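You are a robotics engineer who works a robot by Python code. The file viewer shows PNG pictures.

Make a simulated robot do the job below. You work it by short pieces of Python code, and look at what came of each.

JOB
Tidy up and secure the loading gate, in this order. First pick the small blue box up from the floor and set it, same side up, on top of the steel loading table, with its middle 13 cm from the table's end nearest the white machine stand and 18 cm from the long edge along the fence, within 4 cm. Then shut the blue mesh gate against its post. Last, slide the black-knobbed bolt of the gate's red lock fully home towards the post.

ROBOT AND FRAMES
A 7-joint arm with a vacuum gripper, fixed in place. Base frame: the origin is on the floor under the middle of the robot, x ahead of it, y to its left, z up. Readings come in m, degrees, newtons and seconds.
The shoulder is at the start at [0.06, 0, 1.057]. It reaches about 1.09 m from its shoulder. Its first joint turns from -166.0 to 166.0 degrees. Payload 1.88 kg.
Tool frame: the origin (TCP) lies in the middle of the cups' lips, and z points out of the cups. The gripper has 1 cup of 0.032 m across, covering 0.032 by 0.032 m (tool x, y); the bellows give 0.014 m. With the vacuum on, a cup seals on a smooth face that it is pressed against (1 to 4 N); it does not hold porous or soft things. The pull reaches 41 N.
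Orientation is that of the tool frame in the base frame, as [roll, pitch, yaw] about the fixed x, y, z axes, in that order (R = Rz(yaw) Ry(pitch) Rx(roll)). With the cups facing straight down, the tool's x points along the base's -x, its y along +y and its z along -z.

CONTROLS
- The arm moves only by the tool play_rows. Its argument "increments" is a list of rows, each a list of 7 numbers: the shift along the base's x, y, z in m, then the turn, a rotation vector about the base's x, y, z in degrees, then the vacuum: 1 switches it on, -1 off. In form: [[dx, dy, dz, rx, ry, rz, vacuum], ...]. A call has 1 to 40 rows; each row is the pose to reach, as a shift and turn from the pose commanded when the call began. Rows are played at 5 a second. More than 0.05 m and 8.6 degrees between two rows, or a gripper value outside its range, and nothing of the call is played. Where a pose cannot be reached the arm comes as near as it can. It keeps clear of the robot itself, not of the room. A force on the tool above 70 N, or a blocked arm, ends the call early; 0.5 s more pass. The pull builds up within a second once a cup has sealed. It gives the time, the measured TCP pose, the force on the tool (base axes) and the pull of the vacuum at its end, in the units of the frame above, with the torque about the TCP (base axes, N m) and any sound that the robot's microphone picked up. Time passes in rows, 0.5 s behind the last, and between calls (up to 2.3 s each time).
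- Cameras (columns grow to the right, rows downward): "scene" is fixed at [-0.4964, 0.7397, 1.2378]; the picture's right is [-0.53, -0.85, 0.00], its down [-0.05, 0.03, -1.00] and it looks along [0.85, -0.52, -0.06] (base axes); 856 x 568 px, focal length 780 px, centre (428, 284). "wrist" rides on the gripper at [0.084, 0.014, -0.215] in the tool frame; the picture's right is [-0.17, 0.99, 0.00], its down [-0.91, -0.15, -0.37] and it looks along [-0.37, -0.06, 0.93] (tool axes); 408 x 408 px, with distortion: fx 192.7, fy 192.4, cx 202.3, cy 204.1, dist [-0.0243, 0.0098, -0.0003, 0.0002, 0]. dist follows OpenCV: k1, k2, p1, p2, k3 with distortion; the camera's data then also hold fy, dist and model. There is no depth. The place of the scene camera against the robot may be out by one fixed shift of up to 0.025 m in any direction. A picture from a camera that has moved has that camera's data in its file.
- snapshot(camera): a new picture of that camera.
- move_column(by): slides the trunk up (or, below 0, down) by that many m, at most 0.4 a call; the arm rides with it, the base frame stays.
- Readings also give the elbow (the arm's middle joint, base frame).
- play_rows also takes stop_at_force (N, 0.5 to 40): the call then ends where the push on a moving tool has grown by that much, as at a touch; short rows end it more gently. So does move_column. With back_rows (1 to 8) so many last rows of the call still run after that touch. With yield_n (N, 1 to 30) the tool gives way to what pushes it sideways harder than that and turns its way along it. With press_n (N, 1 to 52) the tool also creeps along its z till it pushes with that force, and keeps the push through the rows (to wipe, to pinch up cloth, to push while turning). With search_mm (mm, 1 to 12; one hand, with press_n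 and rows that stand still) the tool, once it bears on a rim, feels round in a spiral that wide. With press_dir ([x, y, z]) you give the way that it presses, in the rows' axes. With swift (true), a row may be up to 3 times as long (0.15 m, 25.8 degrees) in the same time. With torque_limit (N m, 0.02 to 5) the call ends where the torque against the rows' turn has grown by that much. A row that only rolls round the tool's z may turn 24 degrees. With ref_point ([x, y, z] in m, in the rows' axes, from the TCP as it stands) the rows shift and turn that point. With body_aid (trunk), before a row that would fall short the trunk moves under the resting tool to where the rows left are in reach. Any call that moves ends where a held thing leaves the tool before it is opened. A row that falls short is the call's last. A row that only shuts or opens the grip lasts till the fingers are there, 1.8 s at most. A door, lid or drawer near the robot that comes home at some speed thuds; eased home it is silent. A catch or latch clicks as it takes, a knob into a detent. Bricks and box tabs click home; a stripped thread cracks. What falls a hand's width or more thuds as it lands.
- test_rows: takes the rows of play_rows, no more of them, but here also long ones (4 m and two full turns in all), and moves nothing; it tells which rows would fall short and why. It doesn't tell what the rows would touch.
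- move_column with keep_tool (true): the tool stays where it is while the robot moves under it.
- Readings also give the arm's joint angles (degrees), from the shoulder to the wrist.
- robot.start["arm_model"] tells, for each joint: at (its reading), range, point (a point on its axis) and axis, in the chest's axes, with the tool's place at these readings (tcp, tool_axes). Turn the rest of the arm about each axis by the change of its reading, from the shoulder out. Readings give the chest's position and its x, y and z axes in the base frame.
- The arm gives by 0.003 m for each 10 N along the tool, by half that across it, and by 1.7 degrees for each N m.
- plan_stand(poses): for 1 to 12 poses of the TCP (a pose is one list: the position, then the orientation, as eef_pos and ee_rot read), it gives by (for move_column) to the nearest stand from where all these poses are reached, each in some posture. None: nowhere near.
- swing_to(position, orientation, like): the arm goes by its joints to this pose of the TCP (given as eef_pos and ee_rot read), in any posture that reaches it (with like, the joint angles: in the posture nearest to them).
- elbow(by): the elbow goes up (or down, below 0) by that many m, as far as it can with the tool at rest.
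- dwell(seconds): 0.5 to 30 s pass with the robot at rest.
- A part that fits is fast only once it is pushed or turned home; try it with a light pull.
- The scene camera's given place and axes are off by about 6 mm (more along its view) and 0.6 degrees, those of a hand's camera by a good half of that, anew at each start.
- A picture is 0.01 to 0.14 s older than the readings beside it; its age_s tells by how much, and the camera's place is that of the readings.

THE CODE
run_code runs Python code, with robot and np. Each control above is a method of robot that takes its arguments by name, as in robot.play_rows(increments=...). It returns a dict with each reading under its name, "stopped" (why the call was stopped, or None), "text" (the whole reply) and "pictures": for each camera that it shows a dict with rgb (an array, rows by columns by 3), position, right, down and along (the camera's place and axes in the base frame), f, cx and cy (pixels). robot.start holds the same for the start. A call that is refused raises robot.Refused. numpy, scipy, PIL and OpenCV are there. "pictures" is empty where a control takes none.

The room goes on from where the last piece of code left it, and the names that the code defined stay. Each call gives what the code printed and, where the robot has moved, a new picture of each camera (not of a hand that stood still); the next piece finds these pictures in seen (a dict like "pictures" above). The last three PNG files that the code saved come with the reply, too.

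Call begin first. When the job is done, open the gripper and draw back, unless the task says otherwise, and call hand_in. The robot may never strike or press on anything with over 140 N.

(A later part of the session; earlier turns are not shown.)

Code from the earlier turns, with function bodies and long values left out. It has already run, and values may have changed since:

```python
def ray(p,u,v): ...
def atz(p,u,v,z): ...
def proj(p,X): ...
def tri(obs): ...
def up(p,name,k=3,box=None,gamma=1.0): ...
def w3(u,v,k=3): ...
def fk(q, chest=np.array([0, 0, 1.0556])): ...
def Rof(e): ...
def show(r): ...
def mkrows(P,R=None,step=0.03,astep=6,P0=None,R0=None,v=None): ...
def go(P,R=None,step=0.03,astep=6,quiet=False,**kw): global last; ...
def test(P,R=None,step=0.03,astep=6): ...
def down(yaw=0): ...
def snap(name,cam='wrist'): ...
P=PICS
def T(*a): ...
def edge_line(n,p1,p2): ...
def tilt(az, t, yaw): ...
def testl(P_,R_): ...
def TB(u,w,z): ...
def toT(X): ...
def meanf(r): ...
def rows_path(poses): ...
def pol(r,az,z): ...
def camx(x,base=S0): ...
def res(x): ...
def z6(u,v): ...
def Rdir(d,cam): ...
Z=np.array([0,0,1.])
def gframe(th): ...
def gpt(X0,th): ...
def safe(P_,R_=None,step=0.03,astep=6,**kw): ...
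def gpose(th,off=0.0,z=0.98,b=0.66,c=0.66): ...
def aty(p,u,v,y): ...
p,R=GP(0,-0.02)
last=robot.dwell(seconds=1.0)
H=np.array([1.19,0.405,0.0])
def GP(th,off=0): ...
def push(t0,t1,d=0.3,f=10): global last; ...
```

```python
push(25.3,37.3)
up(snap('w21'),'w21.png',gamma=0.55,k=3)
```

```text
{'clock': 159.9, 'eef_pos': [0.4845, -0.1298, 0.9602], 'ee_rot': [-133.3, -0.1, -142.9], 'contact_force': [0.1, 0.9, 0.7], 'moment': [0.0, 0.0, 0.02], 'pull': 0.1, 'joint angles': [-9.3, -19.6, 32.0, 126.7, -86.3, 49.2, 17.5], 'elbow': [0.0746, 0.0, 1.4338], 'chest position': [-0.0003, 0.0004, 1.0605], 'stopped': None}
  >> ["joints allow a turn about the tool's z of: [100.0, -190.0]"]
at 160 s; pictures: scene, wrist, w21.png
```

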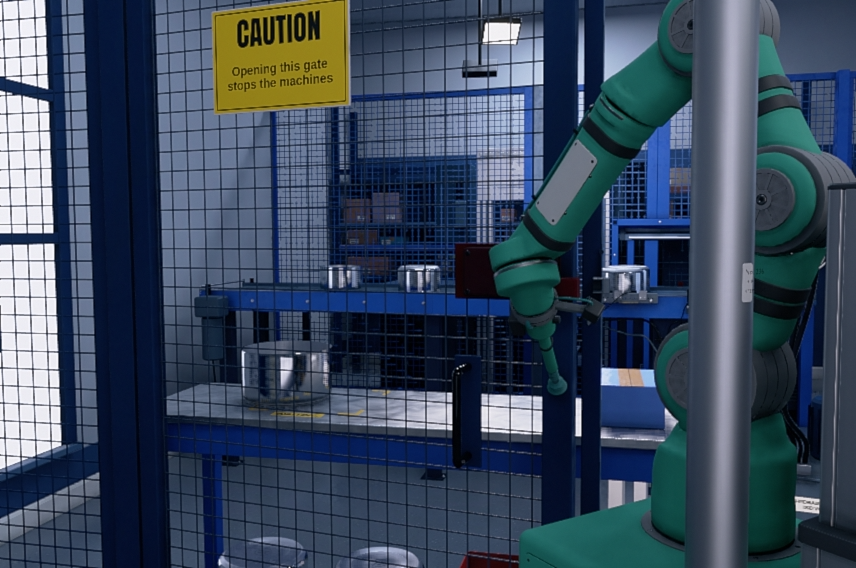

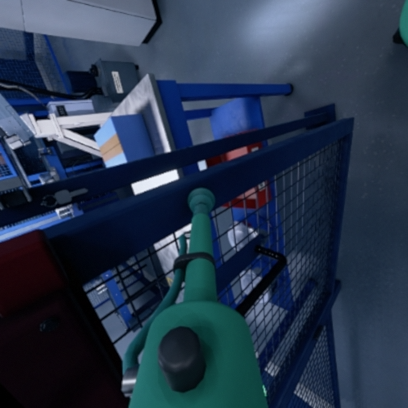

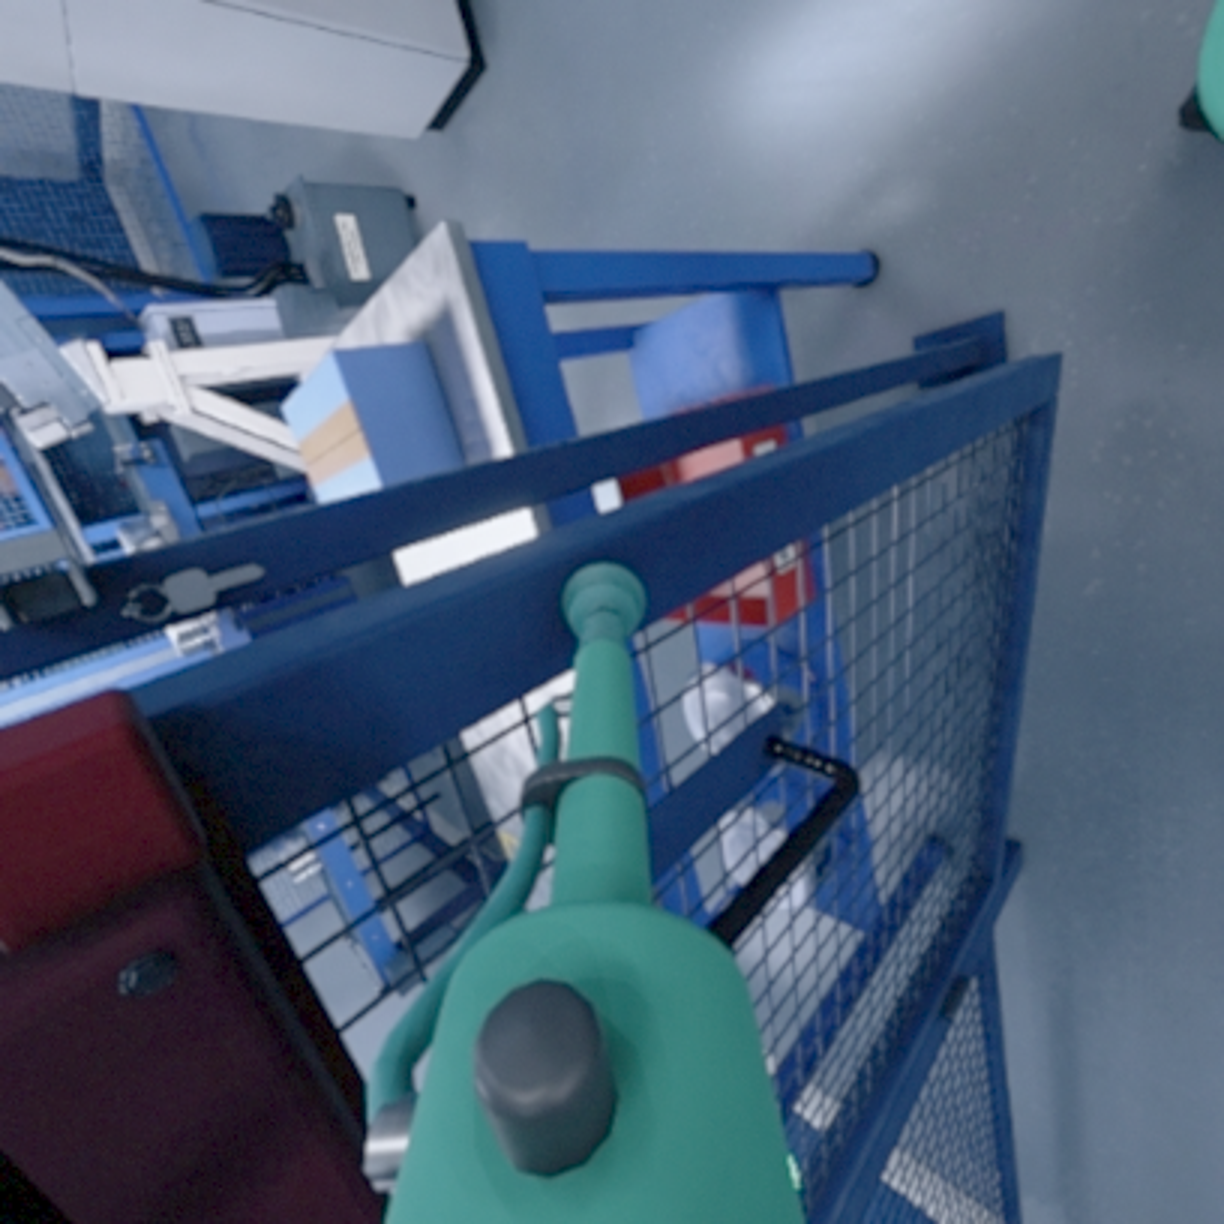

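```python
push(37.3,43.3,d=0.2,f=6)
if not last['stopped']: push(43.3,47.3,d=0.1,f=5)
last=robot.dwell(seconds=1.0);show(last)
def thnow():
    v=np.array(last['eef_pos'])-H;v0=np.array([0.305,0.407,0])-H
    return (np.degrees(np.arctan2(v[1],v[0])-np.arctan2(v0[1],v0[0]))+180)%360-180
print(thnow(),toT(np.array(last['eef_pos'])))
up(snap('w22'),'w22.png',gamma=0.55,k=3)
```

```text
{'clock': 166.4, 'eef_pos': [0.5452, -0.2001, 0.9604], 'ee_rot': [-133.5, 0.1, -136.7], 'contact_force': [0.0, -0.1, -0.7], 'moment': [0.0, 0.01, 0.01], 'pull': 0.0, 'joint angles': [6.7, -15.0, 33.5, 119.4, -92.2, 32.3, 15.1], 'elbow': [0.1076, -0.0086, 1.43], 'chest position': [-0.0002, 0.0003, 1.0605], 'stopped': None}
  >> ["joints allow a turn about the tool's z of: [110.0, -200.0]"]
{'clock': 172.5, 'eef_pos': [0.5714, -0.2268, 0.9582], 'ee_rot': [-133.4, 0.0, -133.8], 'contact_force': [-3.5, 1.9, 0.8], 'moment': [-0.04, -0.05, 0.02], 'pull': 0.1, 'joint angles': [11.9, -12.3, 34.5, 115.1, -94.8, 26.1, 14.5], 'elbow': [0.1284, -0.0164, 1.4241], 'chest position': [-0.0004, 0.0005, 1.0605], 'stopped': "stopped in row 28: the force on the tool changed by as much as was asked; the commanded pose now lies on the row's line, as far along as the tool got"}
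  >> ["joints allow a turn about the tool's z of: [120.0, -200.0]", "stopped in row 28: the force on the tool changed by as much as was asked; the commanded pose now lies on the row's line, as far along as the tool got"]
{'clock': 173.5, 'eef_pos': [0.5714, -0.2268, 0.9582], 'ee_rot': [-133.4, 0.0, -133.8], 'contact_force': [-3.3, 3.8, -0.4], 'moment': [-0.03, -0.04, 0.02], 'pull': 0.0, 'joint angles': [11.9, -12.3, 34.5, 115.1, -94.8, 26.1, 14.5], 'elbow': [0.1284, -0.0164, 1.4241], 'chest position': [-0.0004, 0.0005, 1.0605], 'stopped': None}
  >> ['mean force: [-2.96, 3.1, -0.25]']
45.73430917976077 [ 0.2559 -0.1327  0.9582]
at 174 s; pictures: scene, wrist, w22.png
```

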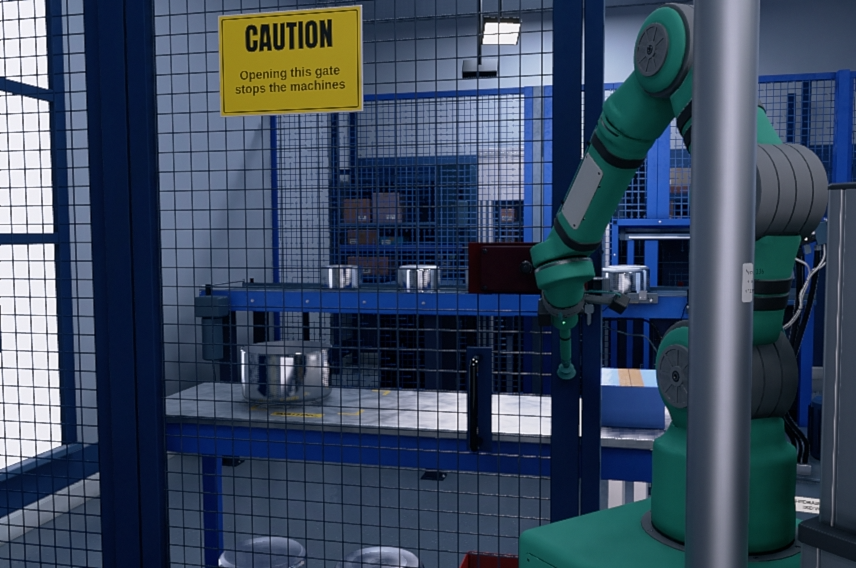

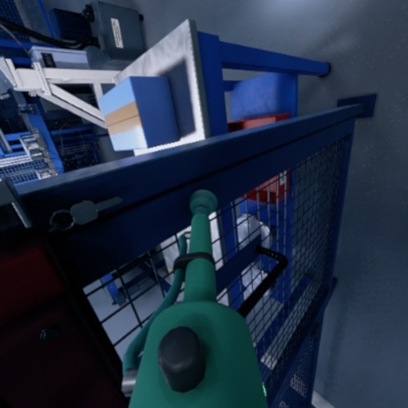

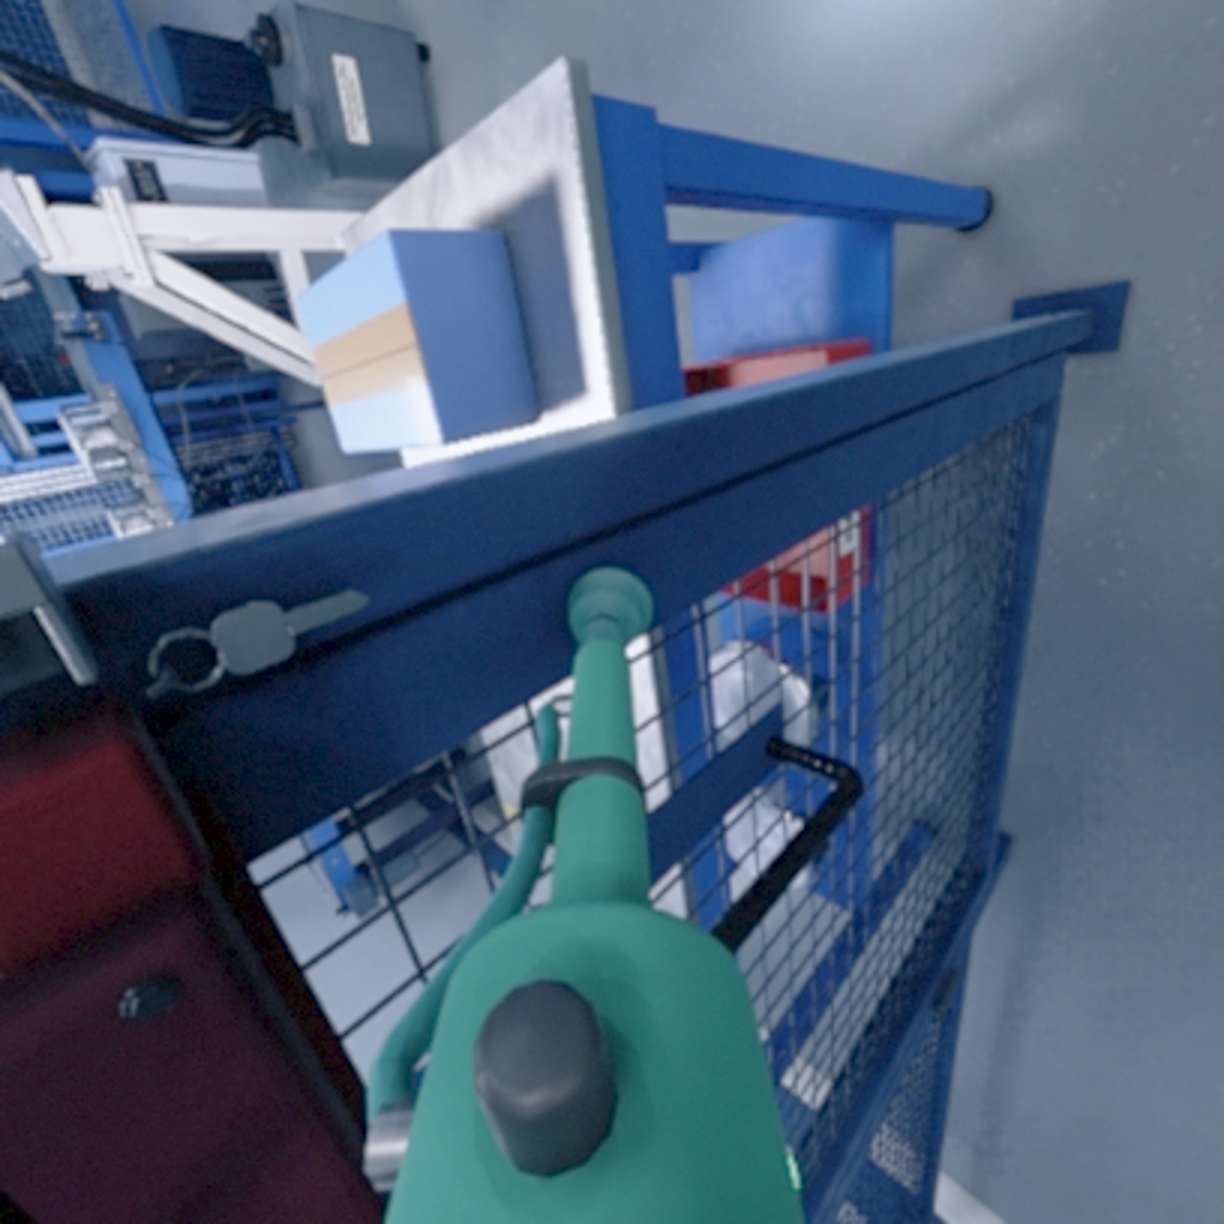

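```python
TH=45.4;tG,nG=gframe(TH)
p=np.array(last['eef_pos'])
safe(p+0.015*nG,None,step=0.002,quiet=True)
safe(p+0.06*nG,None,step=0.01,quiet=True)
K0=gpt((0.3688,0.469,1.154),TH);print(K0)
def Rk(tl=12,ca=15): 
    return Rdir(-np.sin(np.radians(tl))*nG-np.cos(np.radians(tl))*Z,np.cos(np.radians(ca))*nG+np.sin(np.radians(ca))*tG)
safe(K0+0.03*tG+0.085*nG-0.10*Z,Rk(25,-30),step=0.015,astep=5)
safe(K0+0.05*tG+0.07*nG-0.055*Z,Rk(18,10),step=0.015,astep=5)
up(snap('w23'),'w23.png',gamma=0.5,k=3)
up(snap('s23','scene'),'s23.png',k=6,box=(450,210,630,350),gamma=0.5)
```

```text
[ 0.5678 -0.1348  1.154 ]
{'clock': 179.8, 'eef_pos': [0.5306, -0.0519, 1.0526], 'ee_rot': [-165.8, 20.8, 170.3], 'contact_force': [0.8, 0.1, -0.8], 'moment': [-0.04, 0.02, 0.01], 'pull': 0.1, 'joint angles': [-6.0, -11.3, 15.6, 109.7, -41.2, 61.2, 14.7], 'elbow': [0.0742, 0.0019, 1.4528], 'chest position': [-0.0001, 0.0004, 1.0605], 'stopped': None}
  >> ["joints allow a turn about the tool's z of: [160.0, -180.0]"]
{'clock': 182.1, 'eef_pos': [0.5533, -0.0507, 1.0999], 'ee_rot': [176.6, 18.0, 124.2], 'contact_force': [-0.3, 0.6, 0.2], 'moment': [0.01, -0.01, 0.01], 'pull': 0.1, 'joint angles': [-2.2, -5.6, 12.8, 97.7, -35.7, 74.5, 41.9], 'elbow': [0.1002, 0.0032, 1.4477], 'chest position': [-0.0001, 0.0004, 1.0605], 'stopped': None}
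  >> ["joints allow a turn about the tool's z of: [130.0, -210.0]"]
at 182 s; pictures: scene, wrist, w23.png, s23.png
```

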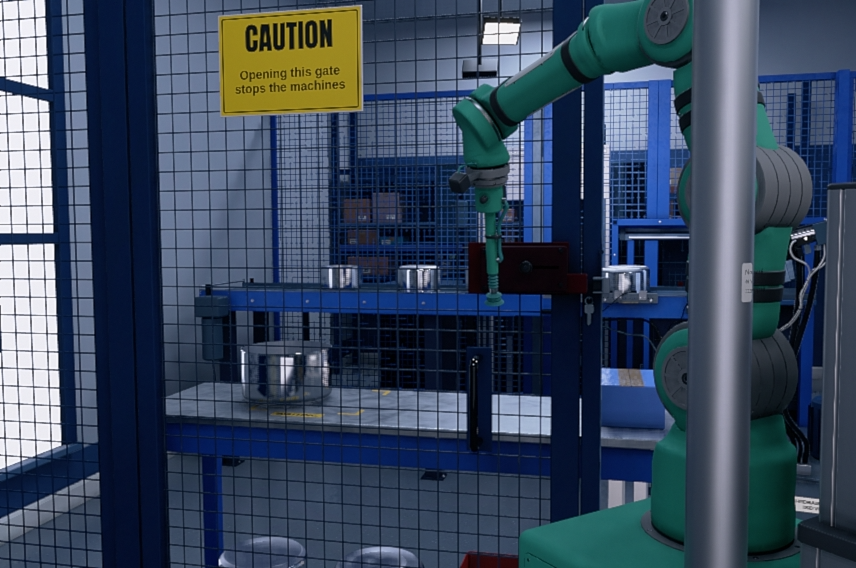

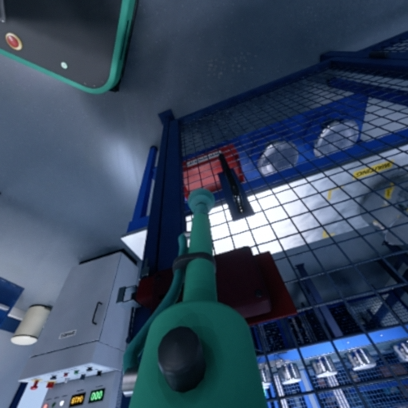

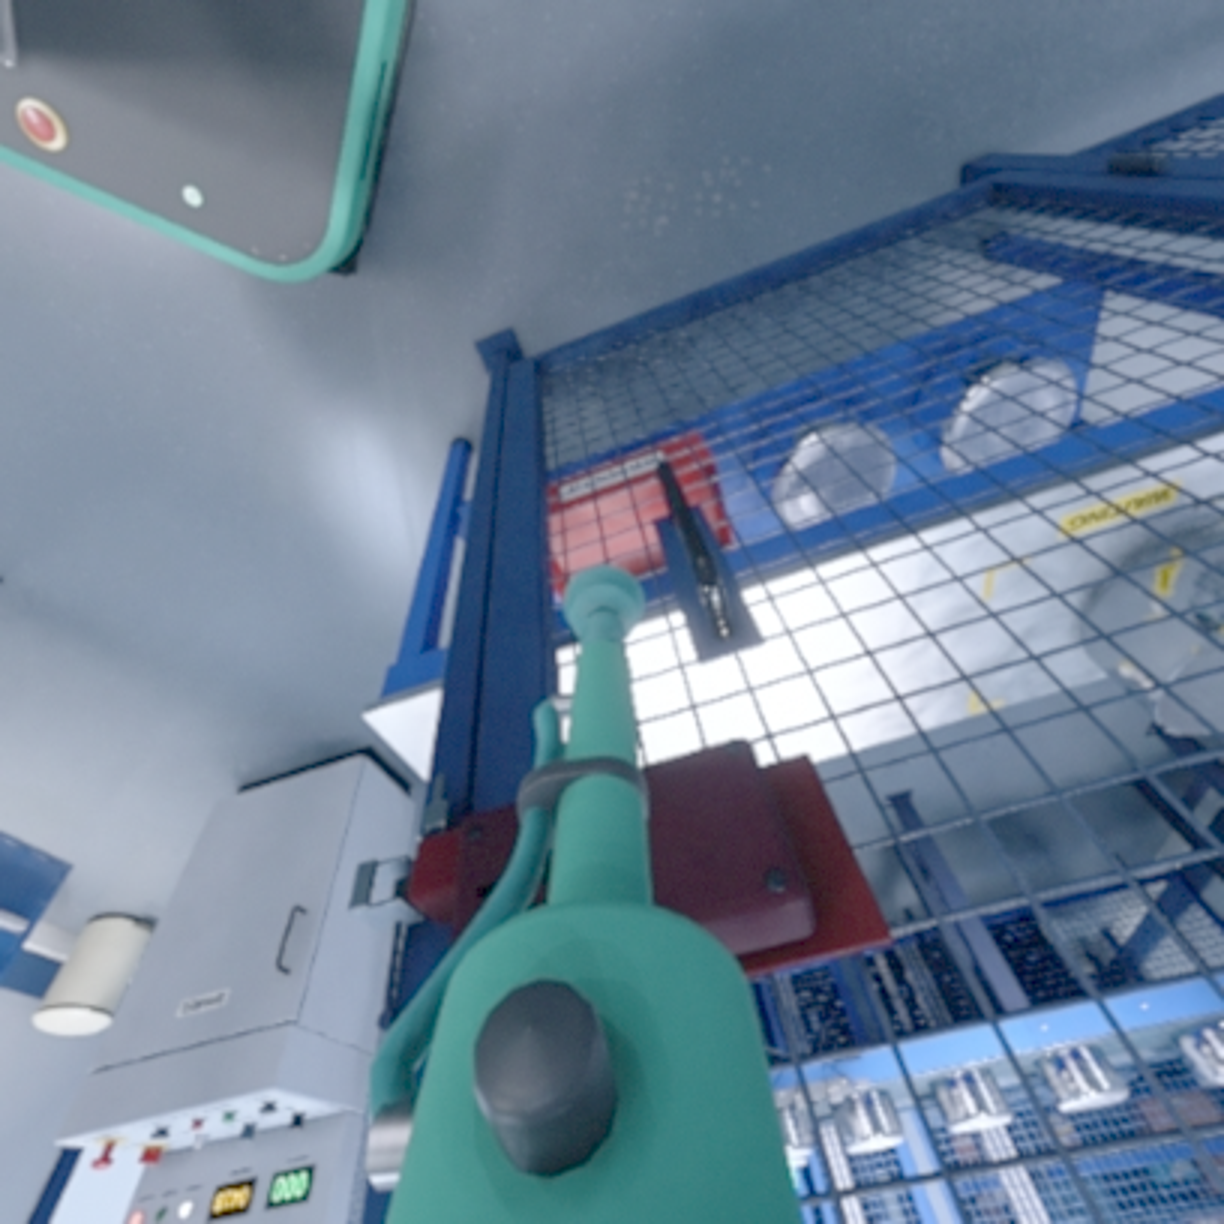

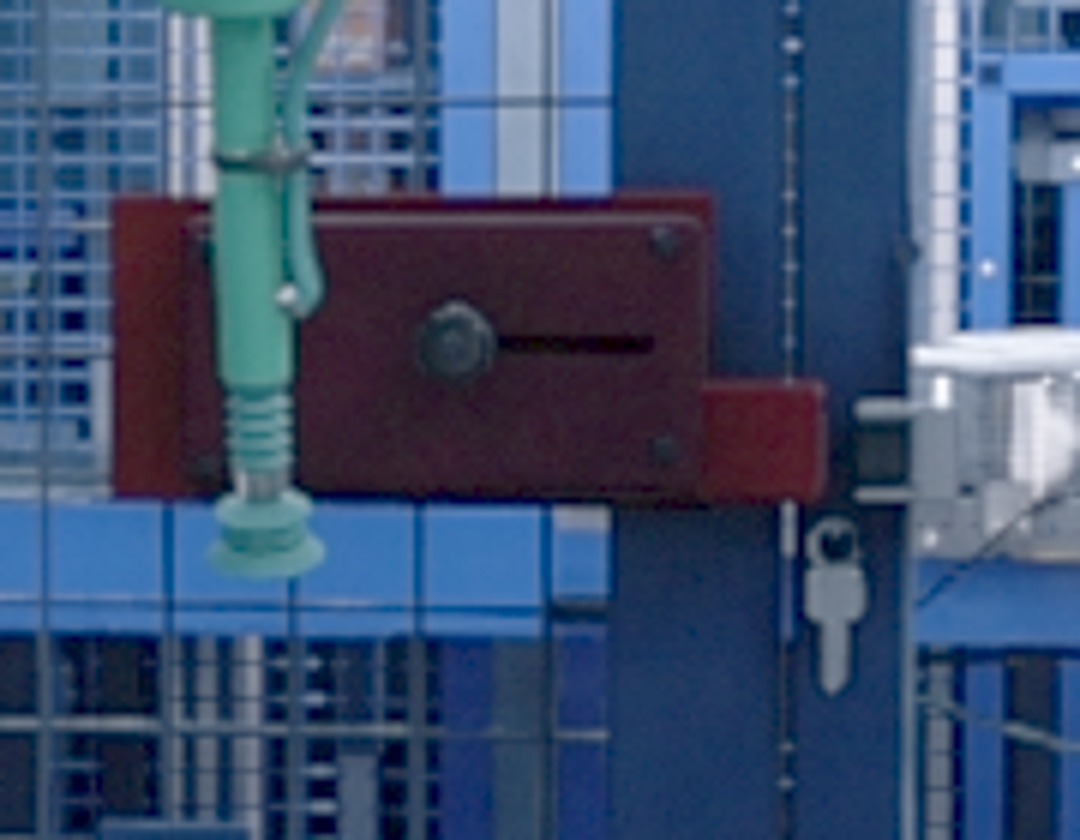

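```python
safe(K0+0.05*tG+0.06*nG-0.03*Z,Rk(12,-45),step=0.015,astep=5)
up(snap('w24'),'w24.png',gamma=0.5,k=6,box=(80,170,284,374))
safe(K0+0.05*tG+0.025*nG-0.03*Z,Rk(10,-60),step=0.008,astep=4,stop_at_force=4)
up(snap('w25'),'w25.png',gamma=0.5,k=6,box=(80,170,284,374))
```

```text
{'clock': 184.9, 'eef_pos': [0.559, -0.0569, 1.1238], 'ee_rot': [-171.3, 8.0, -177.9], 'contact_force': [-0.4, 0.0, -0.1], 'moment': [-0.01, 0.01, 0.01], 'pull': 0.1, 'joint angles': [1.6, 1.0, 7.4, 91.3, -33.3, 85.3, -25.7], 'elbow': [0.1296, -0.0021, 1.4518], 'chest position': [0.0001, 0.0004, 1.0605], 'stopped': None}
  >> ["joints allow a turn about the tool's z of: [200.0, -140.0]"]
{'clock': 186.8, 'eef_pos': [0.5845, -0.0817, 1.1232], 'ee_rot': [-171.4, 5.1, -163.8], 'contact_force': [0.3, 0.4, 0.2], 'moment': [-0.01, -0.02, 0.04], 'pull': 0.1, 'joint angles': [5.3, 6.4, 6.0, 86.2, -31.9, 87.4, -45.4], 'elbow': [0.1652, -0.0112, 1.442], 'chest position': [0.0001, 0.0003, 1.0605], 'stopped': None}
  >> ["joints allow a turn about the tool's z of: [220.0, -120.0]"]
at 187 s; pictures: scene, wrist, w24.png, w25.png
```

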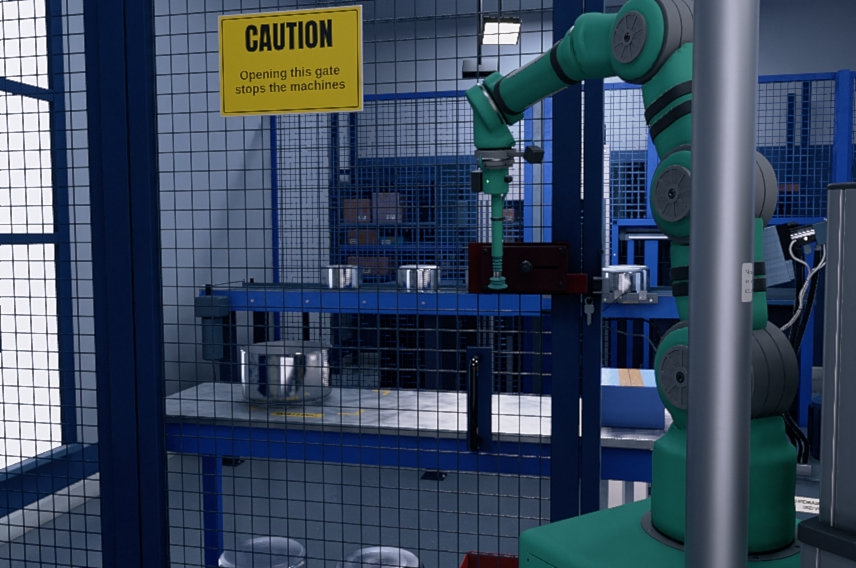

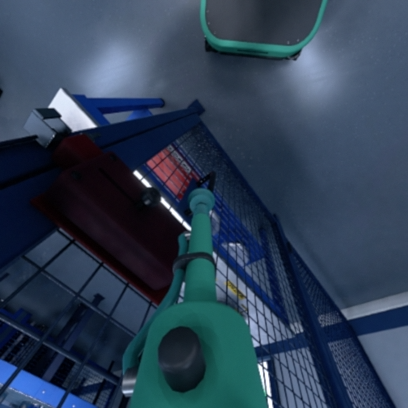

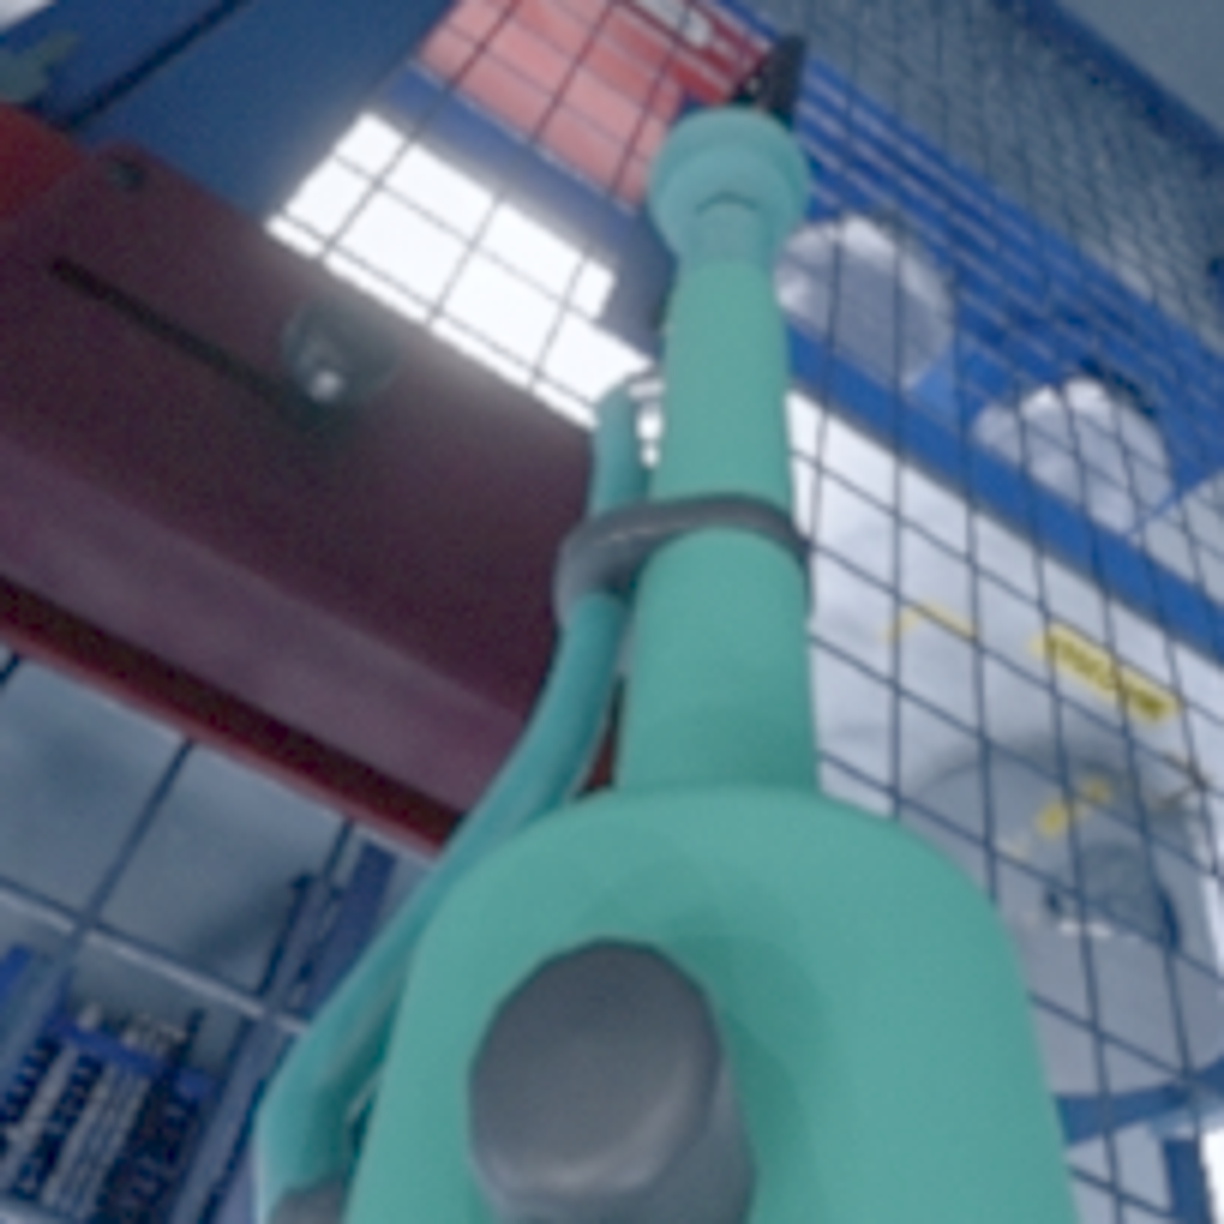

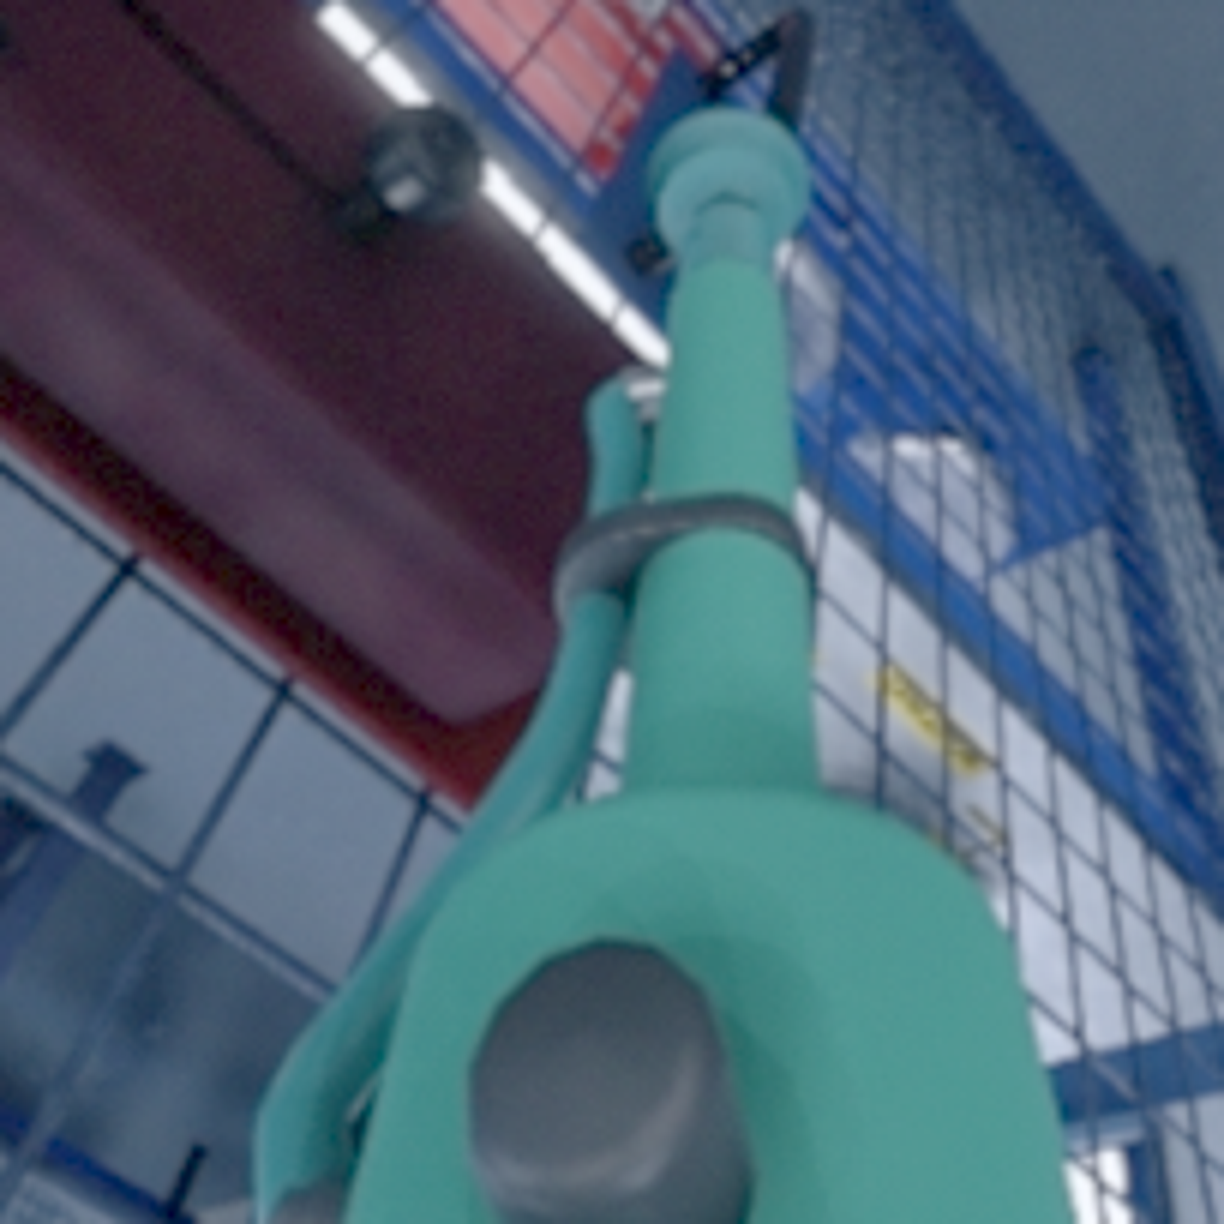

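```python
def c6(n,u,v): return (P[n],80+(u+.5)/6-.5,170+(v+.5)/6-.5)
def s6(u,v): return (P['sc'],450+(u+.5)/6-.5,210+(v+.5)/6-.5)
def G(X): X=np.array(X)-K0;return np.array([X@tG,X@nG,X[2]])
X,e=tri([c6('w24',340,350),c6('w25',425,160),s6(457,343)]);print('knob',G(X),e)
X,e=tri([c6('w24',340,350),c6('w25',425,160)]);print('knob w',G(X),e)
X,e=tri([c6('w24',312,420),c6('w25',352,222)]);print('stem base',G(X),e)
X,e=tri([c6('w24',55,265),s6(654,343)]);print('slot end',G(X),e)
X,e=tri([c6('w24',125,175),s6(664,450)]);print('screw',G(X),e)
print('tcp',G(last['eef_pos']))
# where does the camera think the cup is?
print(proj(P['w25'],last['eef_pos']),proj(P['sc'],last['eef_pos']))
def atG(o_d,z):
    o,d=o_d;return G(o+d*(K0[2]+z-o[2])/d[2])
print('knob at its height', atG(ray(*c6('w25',425,160)),0),atG(ray(*c6('w24',340,350)),0),'base',atG(ray(*c6('w25',352,222)),0),'slot',atG(ray(*c6('w25',130,8)),0),atG(ray(*c6('w24',55,265)),0))
```

```text
knob [0.0026 0.0027 0.0028] [0.0006, 0.0013, 0.0011]
knob w [ 0.0024 -0.0016 -0.0023] [0.0004, 0.0004]
stem base [ 0.0045 -0.025  -0.0047] [0.0018, 0.0018]
slot end [-0.0509 -0.0173  0.002 ] [0.0006, 0.0006]
screw [-0.0546 -0.0177 -0.0289] [0.0001, 0.0001]
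tcp [ 0.0495  0.0254 -0.0308]
[[201.8346 202.9264]] [[497.7948 286.8534]]
knob at its height [0.0018 0.0002 0.    ] [0.0027 0.0007 0.    ] base [ 0.0023 -0.0205  0.    ] slot [-0.0489 -0.0212  0.    ] [-0.0509 -0.0194  0.    ]
at 187 s; pictures: none, as the robot has not moved
```

```python
RK=Rk(8,-35)
def KP(t,n=0.003): return K0+t*tG+(n-0.056*np.tan(np.radians(8)))*nG-0.056*Z
safe(KP(0.04,0.02),RK,step=0.006,astep=4,quiet=True)
safe(KP(0.036),RK,step=0.003,stop_at_force=3);print(G(last['eef_pos']))
assert not last['stopped']
safe(KP(0.010),RK,step=0.001,stop_at_force=4);print(G(last['eef_pos']))
last=robot.dwell(seconds=1.0);f=meanf(last);print(f@tG,f@nG,f[2])
up(snap('w26'),'w26.png',gamma=0.5,k=6,box=(80,130,284,334))
up(snap('s26','scene'),'s26.png',k=6,box=(450,210,630,350),gamma=0.5)
```

```text
{'clock': 190.5, 'eef_pos': [0.5956, -0.112, 1.0974], 'ee_rot': [-175.3, 6.6, 171.0], 'contact_force': [0.0, -0.2, 0.1], 'moment': [0.02, 0.02, -0.01], 'pull': 0.1, 'joint angles': [9.3, 9.3, 7.7, 83.9, -29.9, 86.1, -23.8], 'elbow': [0.188, -0.0241, 1.4354], 'chest position': [-0.001, 0.0012, 1.0615], 'stopped': None}
  >> ["joints allow a turn about the tool's z of: [190.0, -140.0]"]
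[ 0.0357 -0.0038 -0.0566]
{'clock': 196.1, 'eef_pos': [0.578, -0.1308, 1.0979], 'ee_rot': [-175.0, 6.4, 170.9], 'contact_force': [1.0, 1.8, 0.8], 'moment': [-0.16, 0.07, -0.01], 'pull': 0.0, 'joint angles': [11.5, 7.2, 8.1, 86.1, -29.7, 85.3, -25.7], 'elbow': [0.174, -0.0202, 1.4377], 'chest position': [-0.001, 0.0015, 1.0615], 'stopped': None}
  >> ["joints allow a turn about the tool's z of: [200.0, -140.0]"]
[ 0.01   -0.0045 -0.0561]
2.894600895067682 1.3657546112949341 0.67
at 197 s; pictures: scene, wrist, w26.png, s26.png
```

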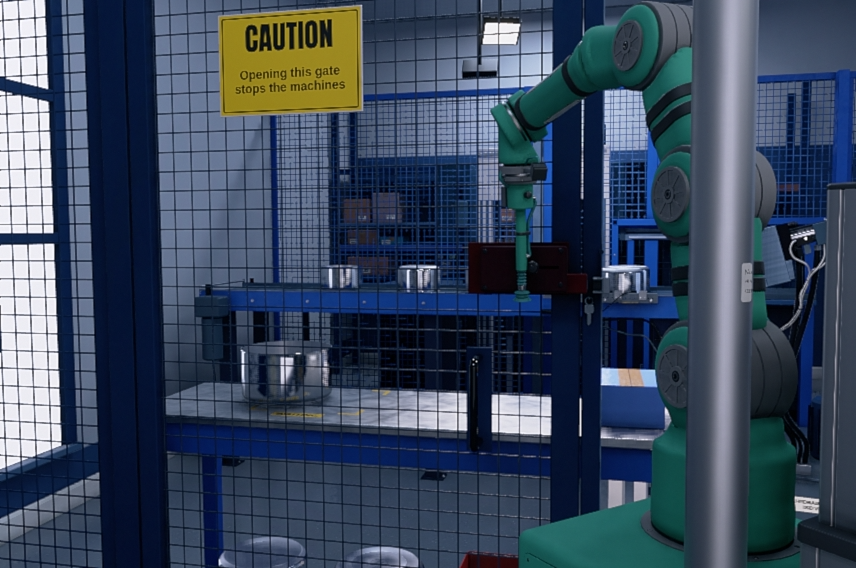

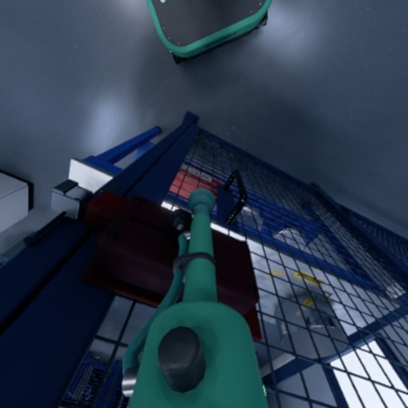

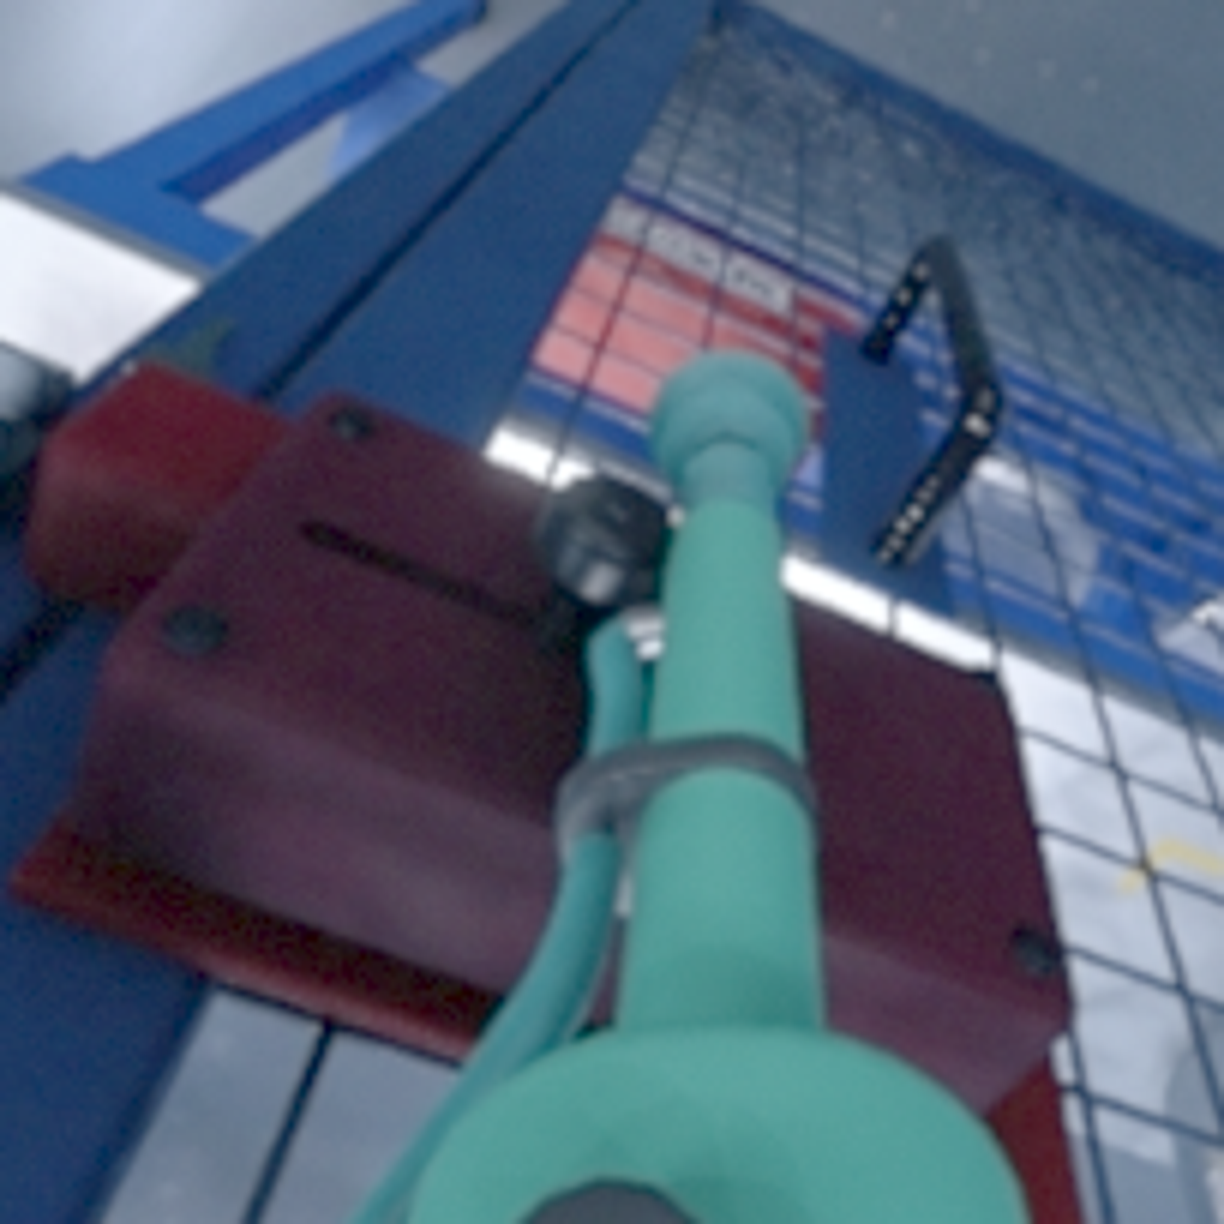

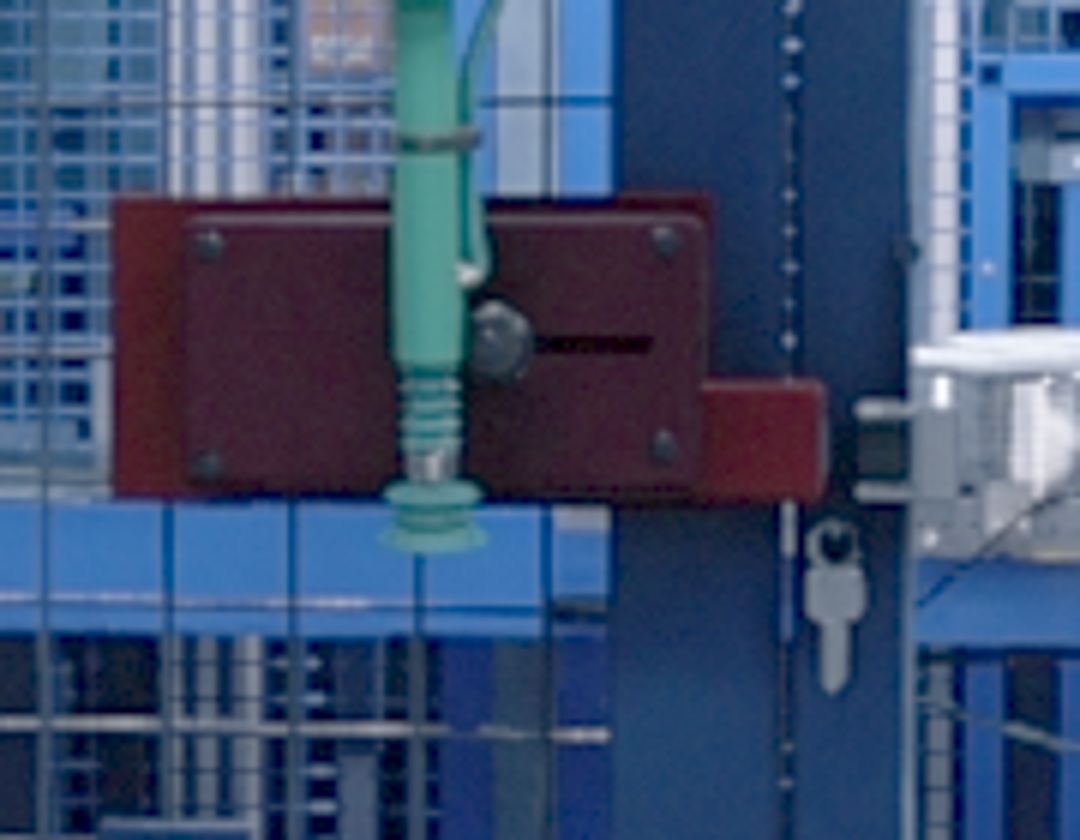

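```python
safe(KP(-0.036,0.002),RK,step=0.0012,stop_at_force=7);print(G(last['eef_pos']))
last=robot.dwell(seconds=1.0);f=meanf(last);print(f@tG,f@nG,f[2])
up(snap('w27'),'w27.png',gamma=0.5,k=6,box=(80,130,284,334))
up(snap('s27','scene'),'s27.png',k=6,box=(450,210,630,350),gamma=0.5)
```

```text
{'clock': 205.2, 'eef_pos': [0.5513, -0.1613, 1.0994], 'ee_rot': [-175.3, 5.9, 171.1], 'contact_force': [4.7, 3.9, 0.2], 'moment': [-0.21, 0.18, -0.04], 'pull': 0.1, 'joint angles': [15.8, 4.4, 8.6, 89.0, -28.8, 84.9, -29.9], 'elbow': [0.1551, -0.0273, 1.4453], 'chest position': [-0.0008, 0.0015, 1.0615], 'stopped': "stopped in row 38: the force on the tool changed by as much as was asked; the commanded pose now lies on the row's line, as far along as the tool got"}
  >> ["joints allow a turn about the tool's z of: [200.0, -140.0]", "stopped in row 38: the force on the tool changed by as much as was asked; the commanded pose now lies on the row's line, as far along as the tool got"]
[-0.0305 -0.0069 -0.0546]
5.340056412587105 0.18192721178358076 0.73
at 206 s; pictures: scene, wrist, w27.png, s27.png
```

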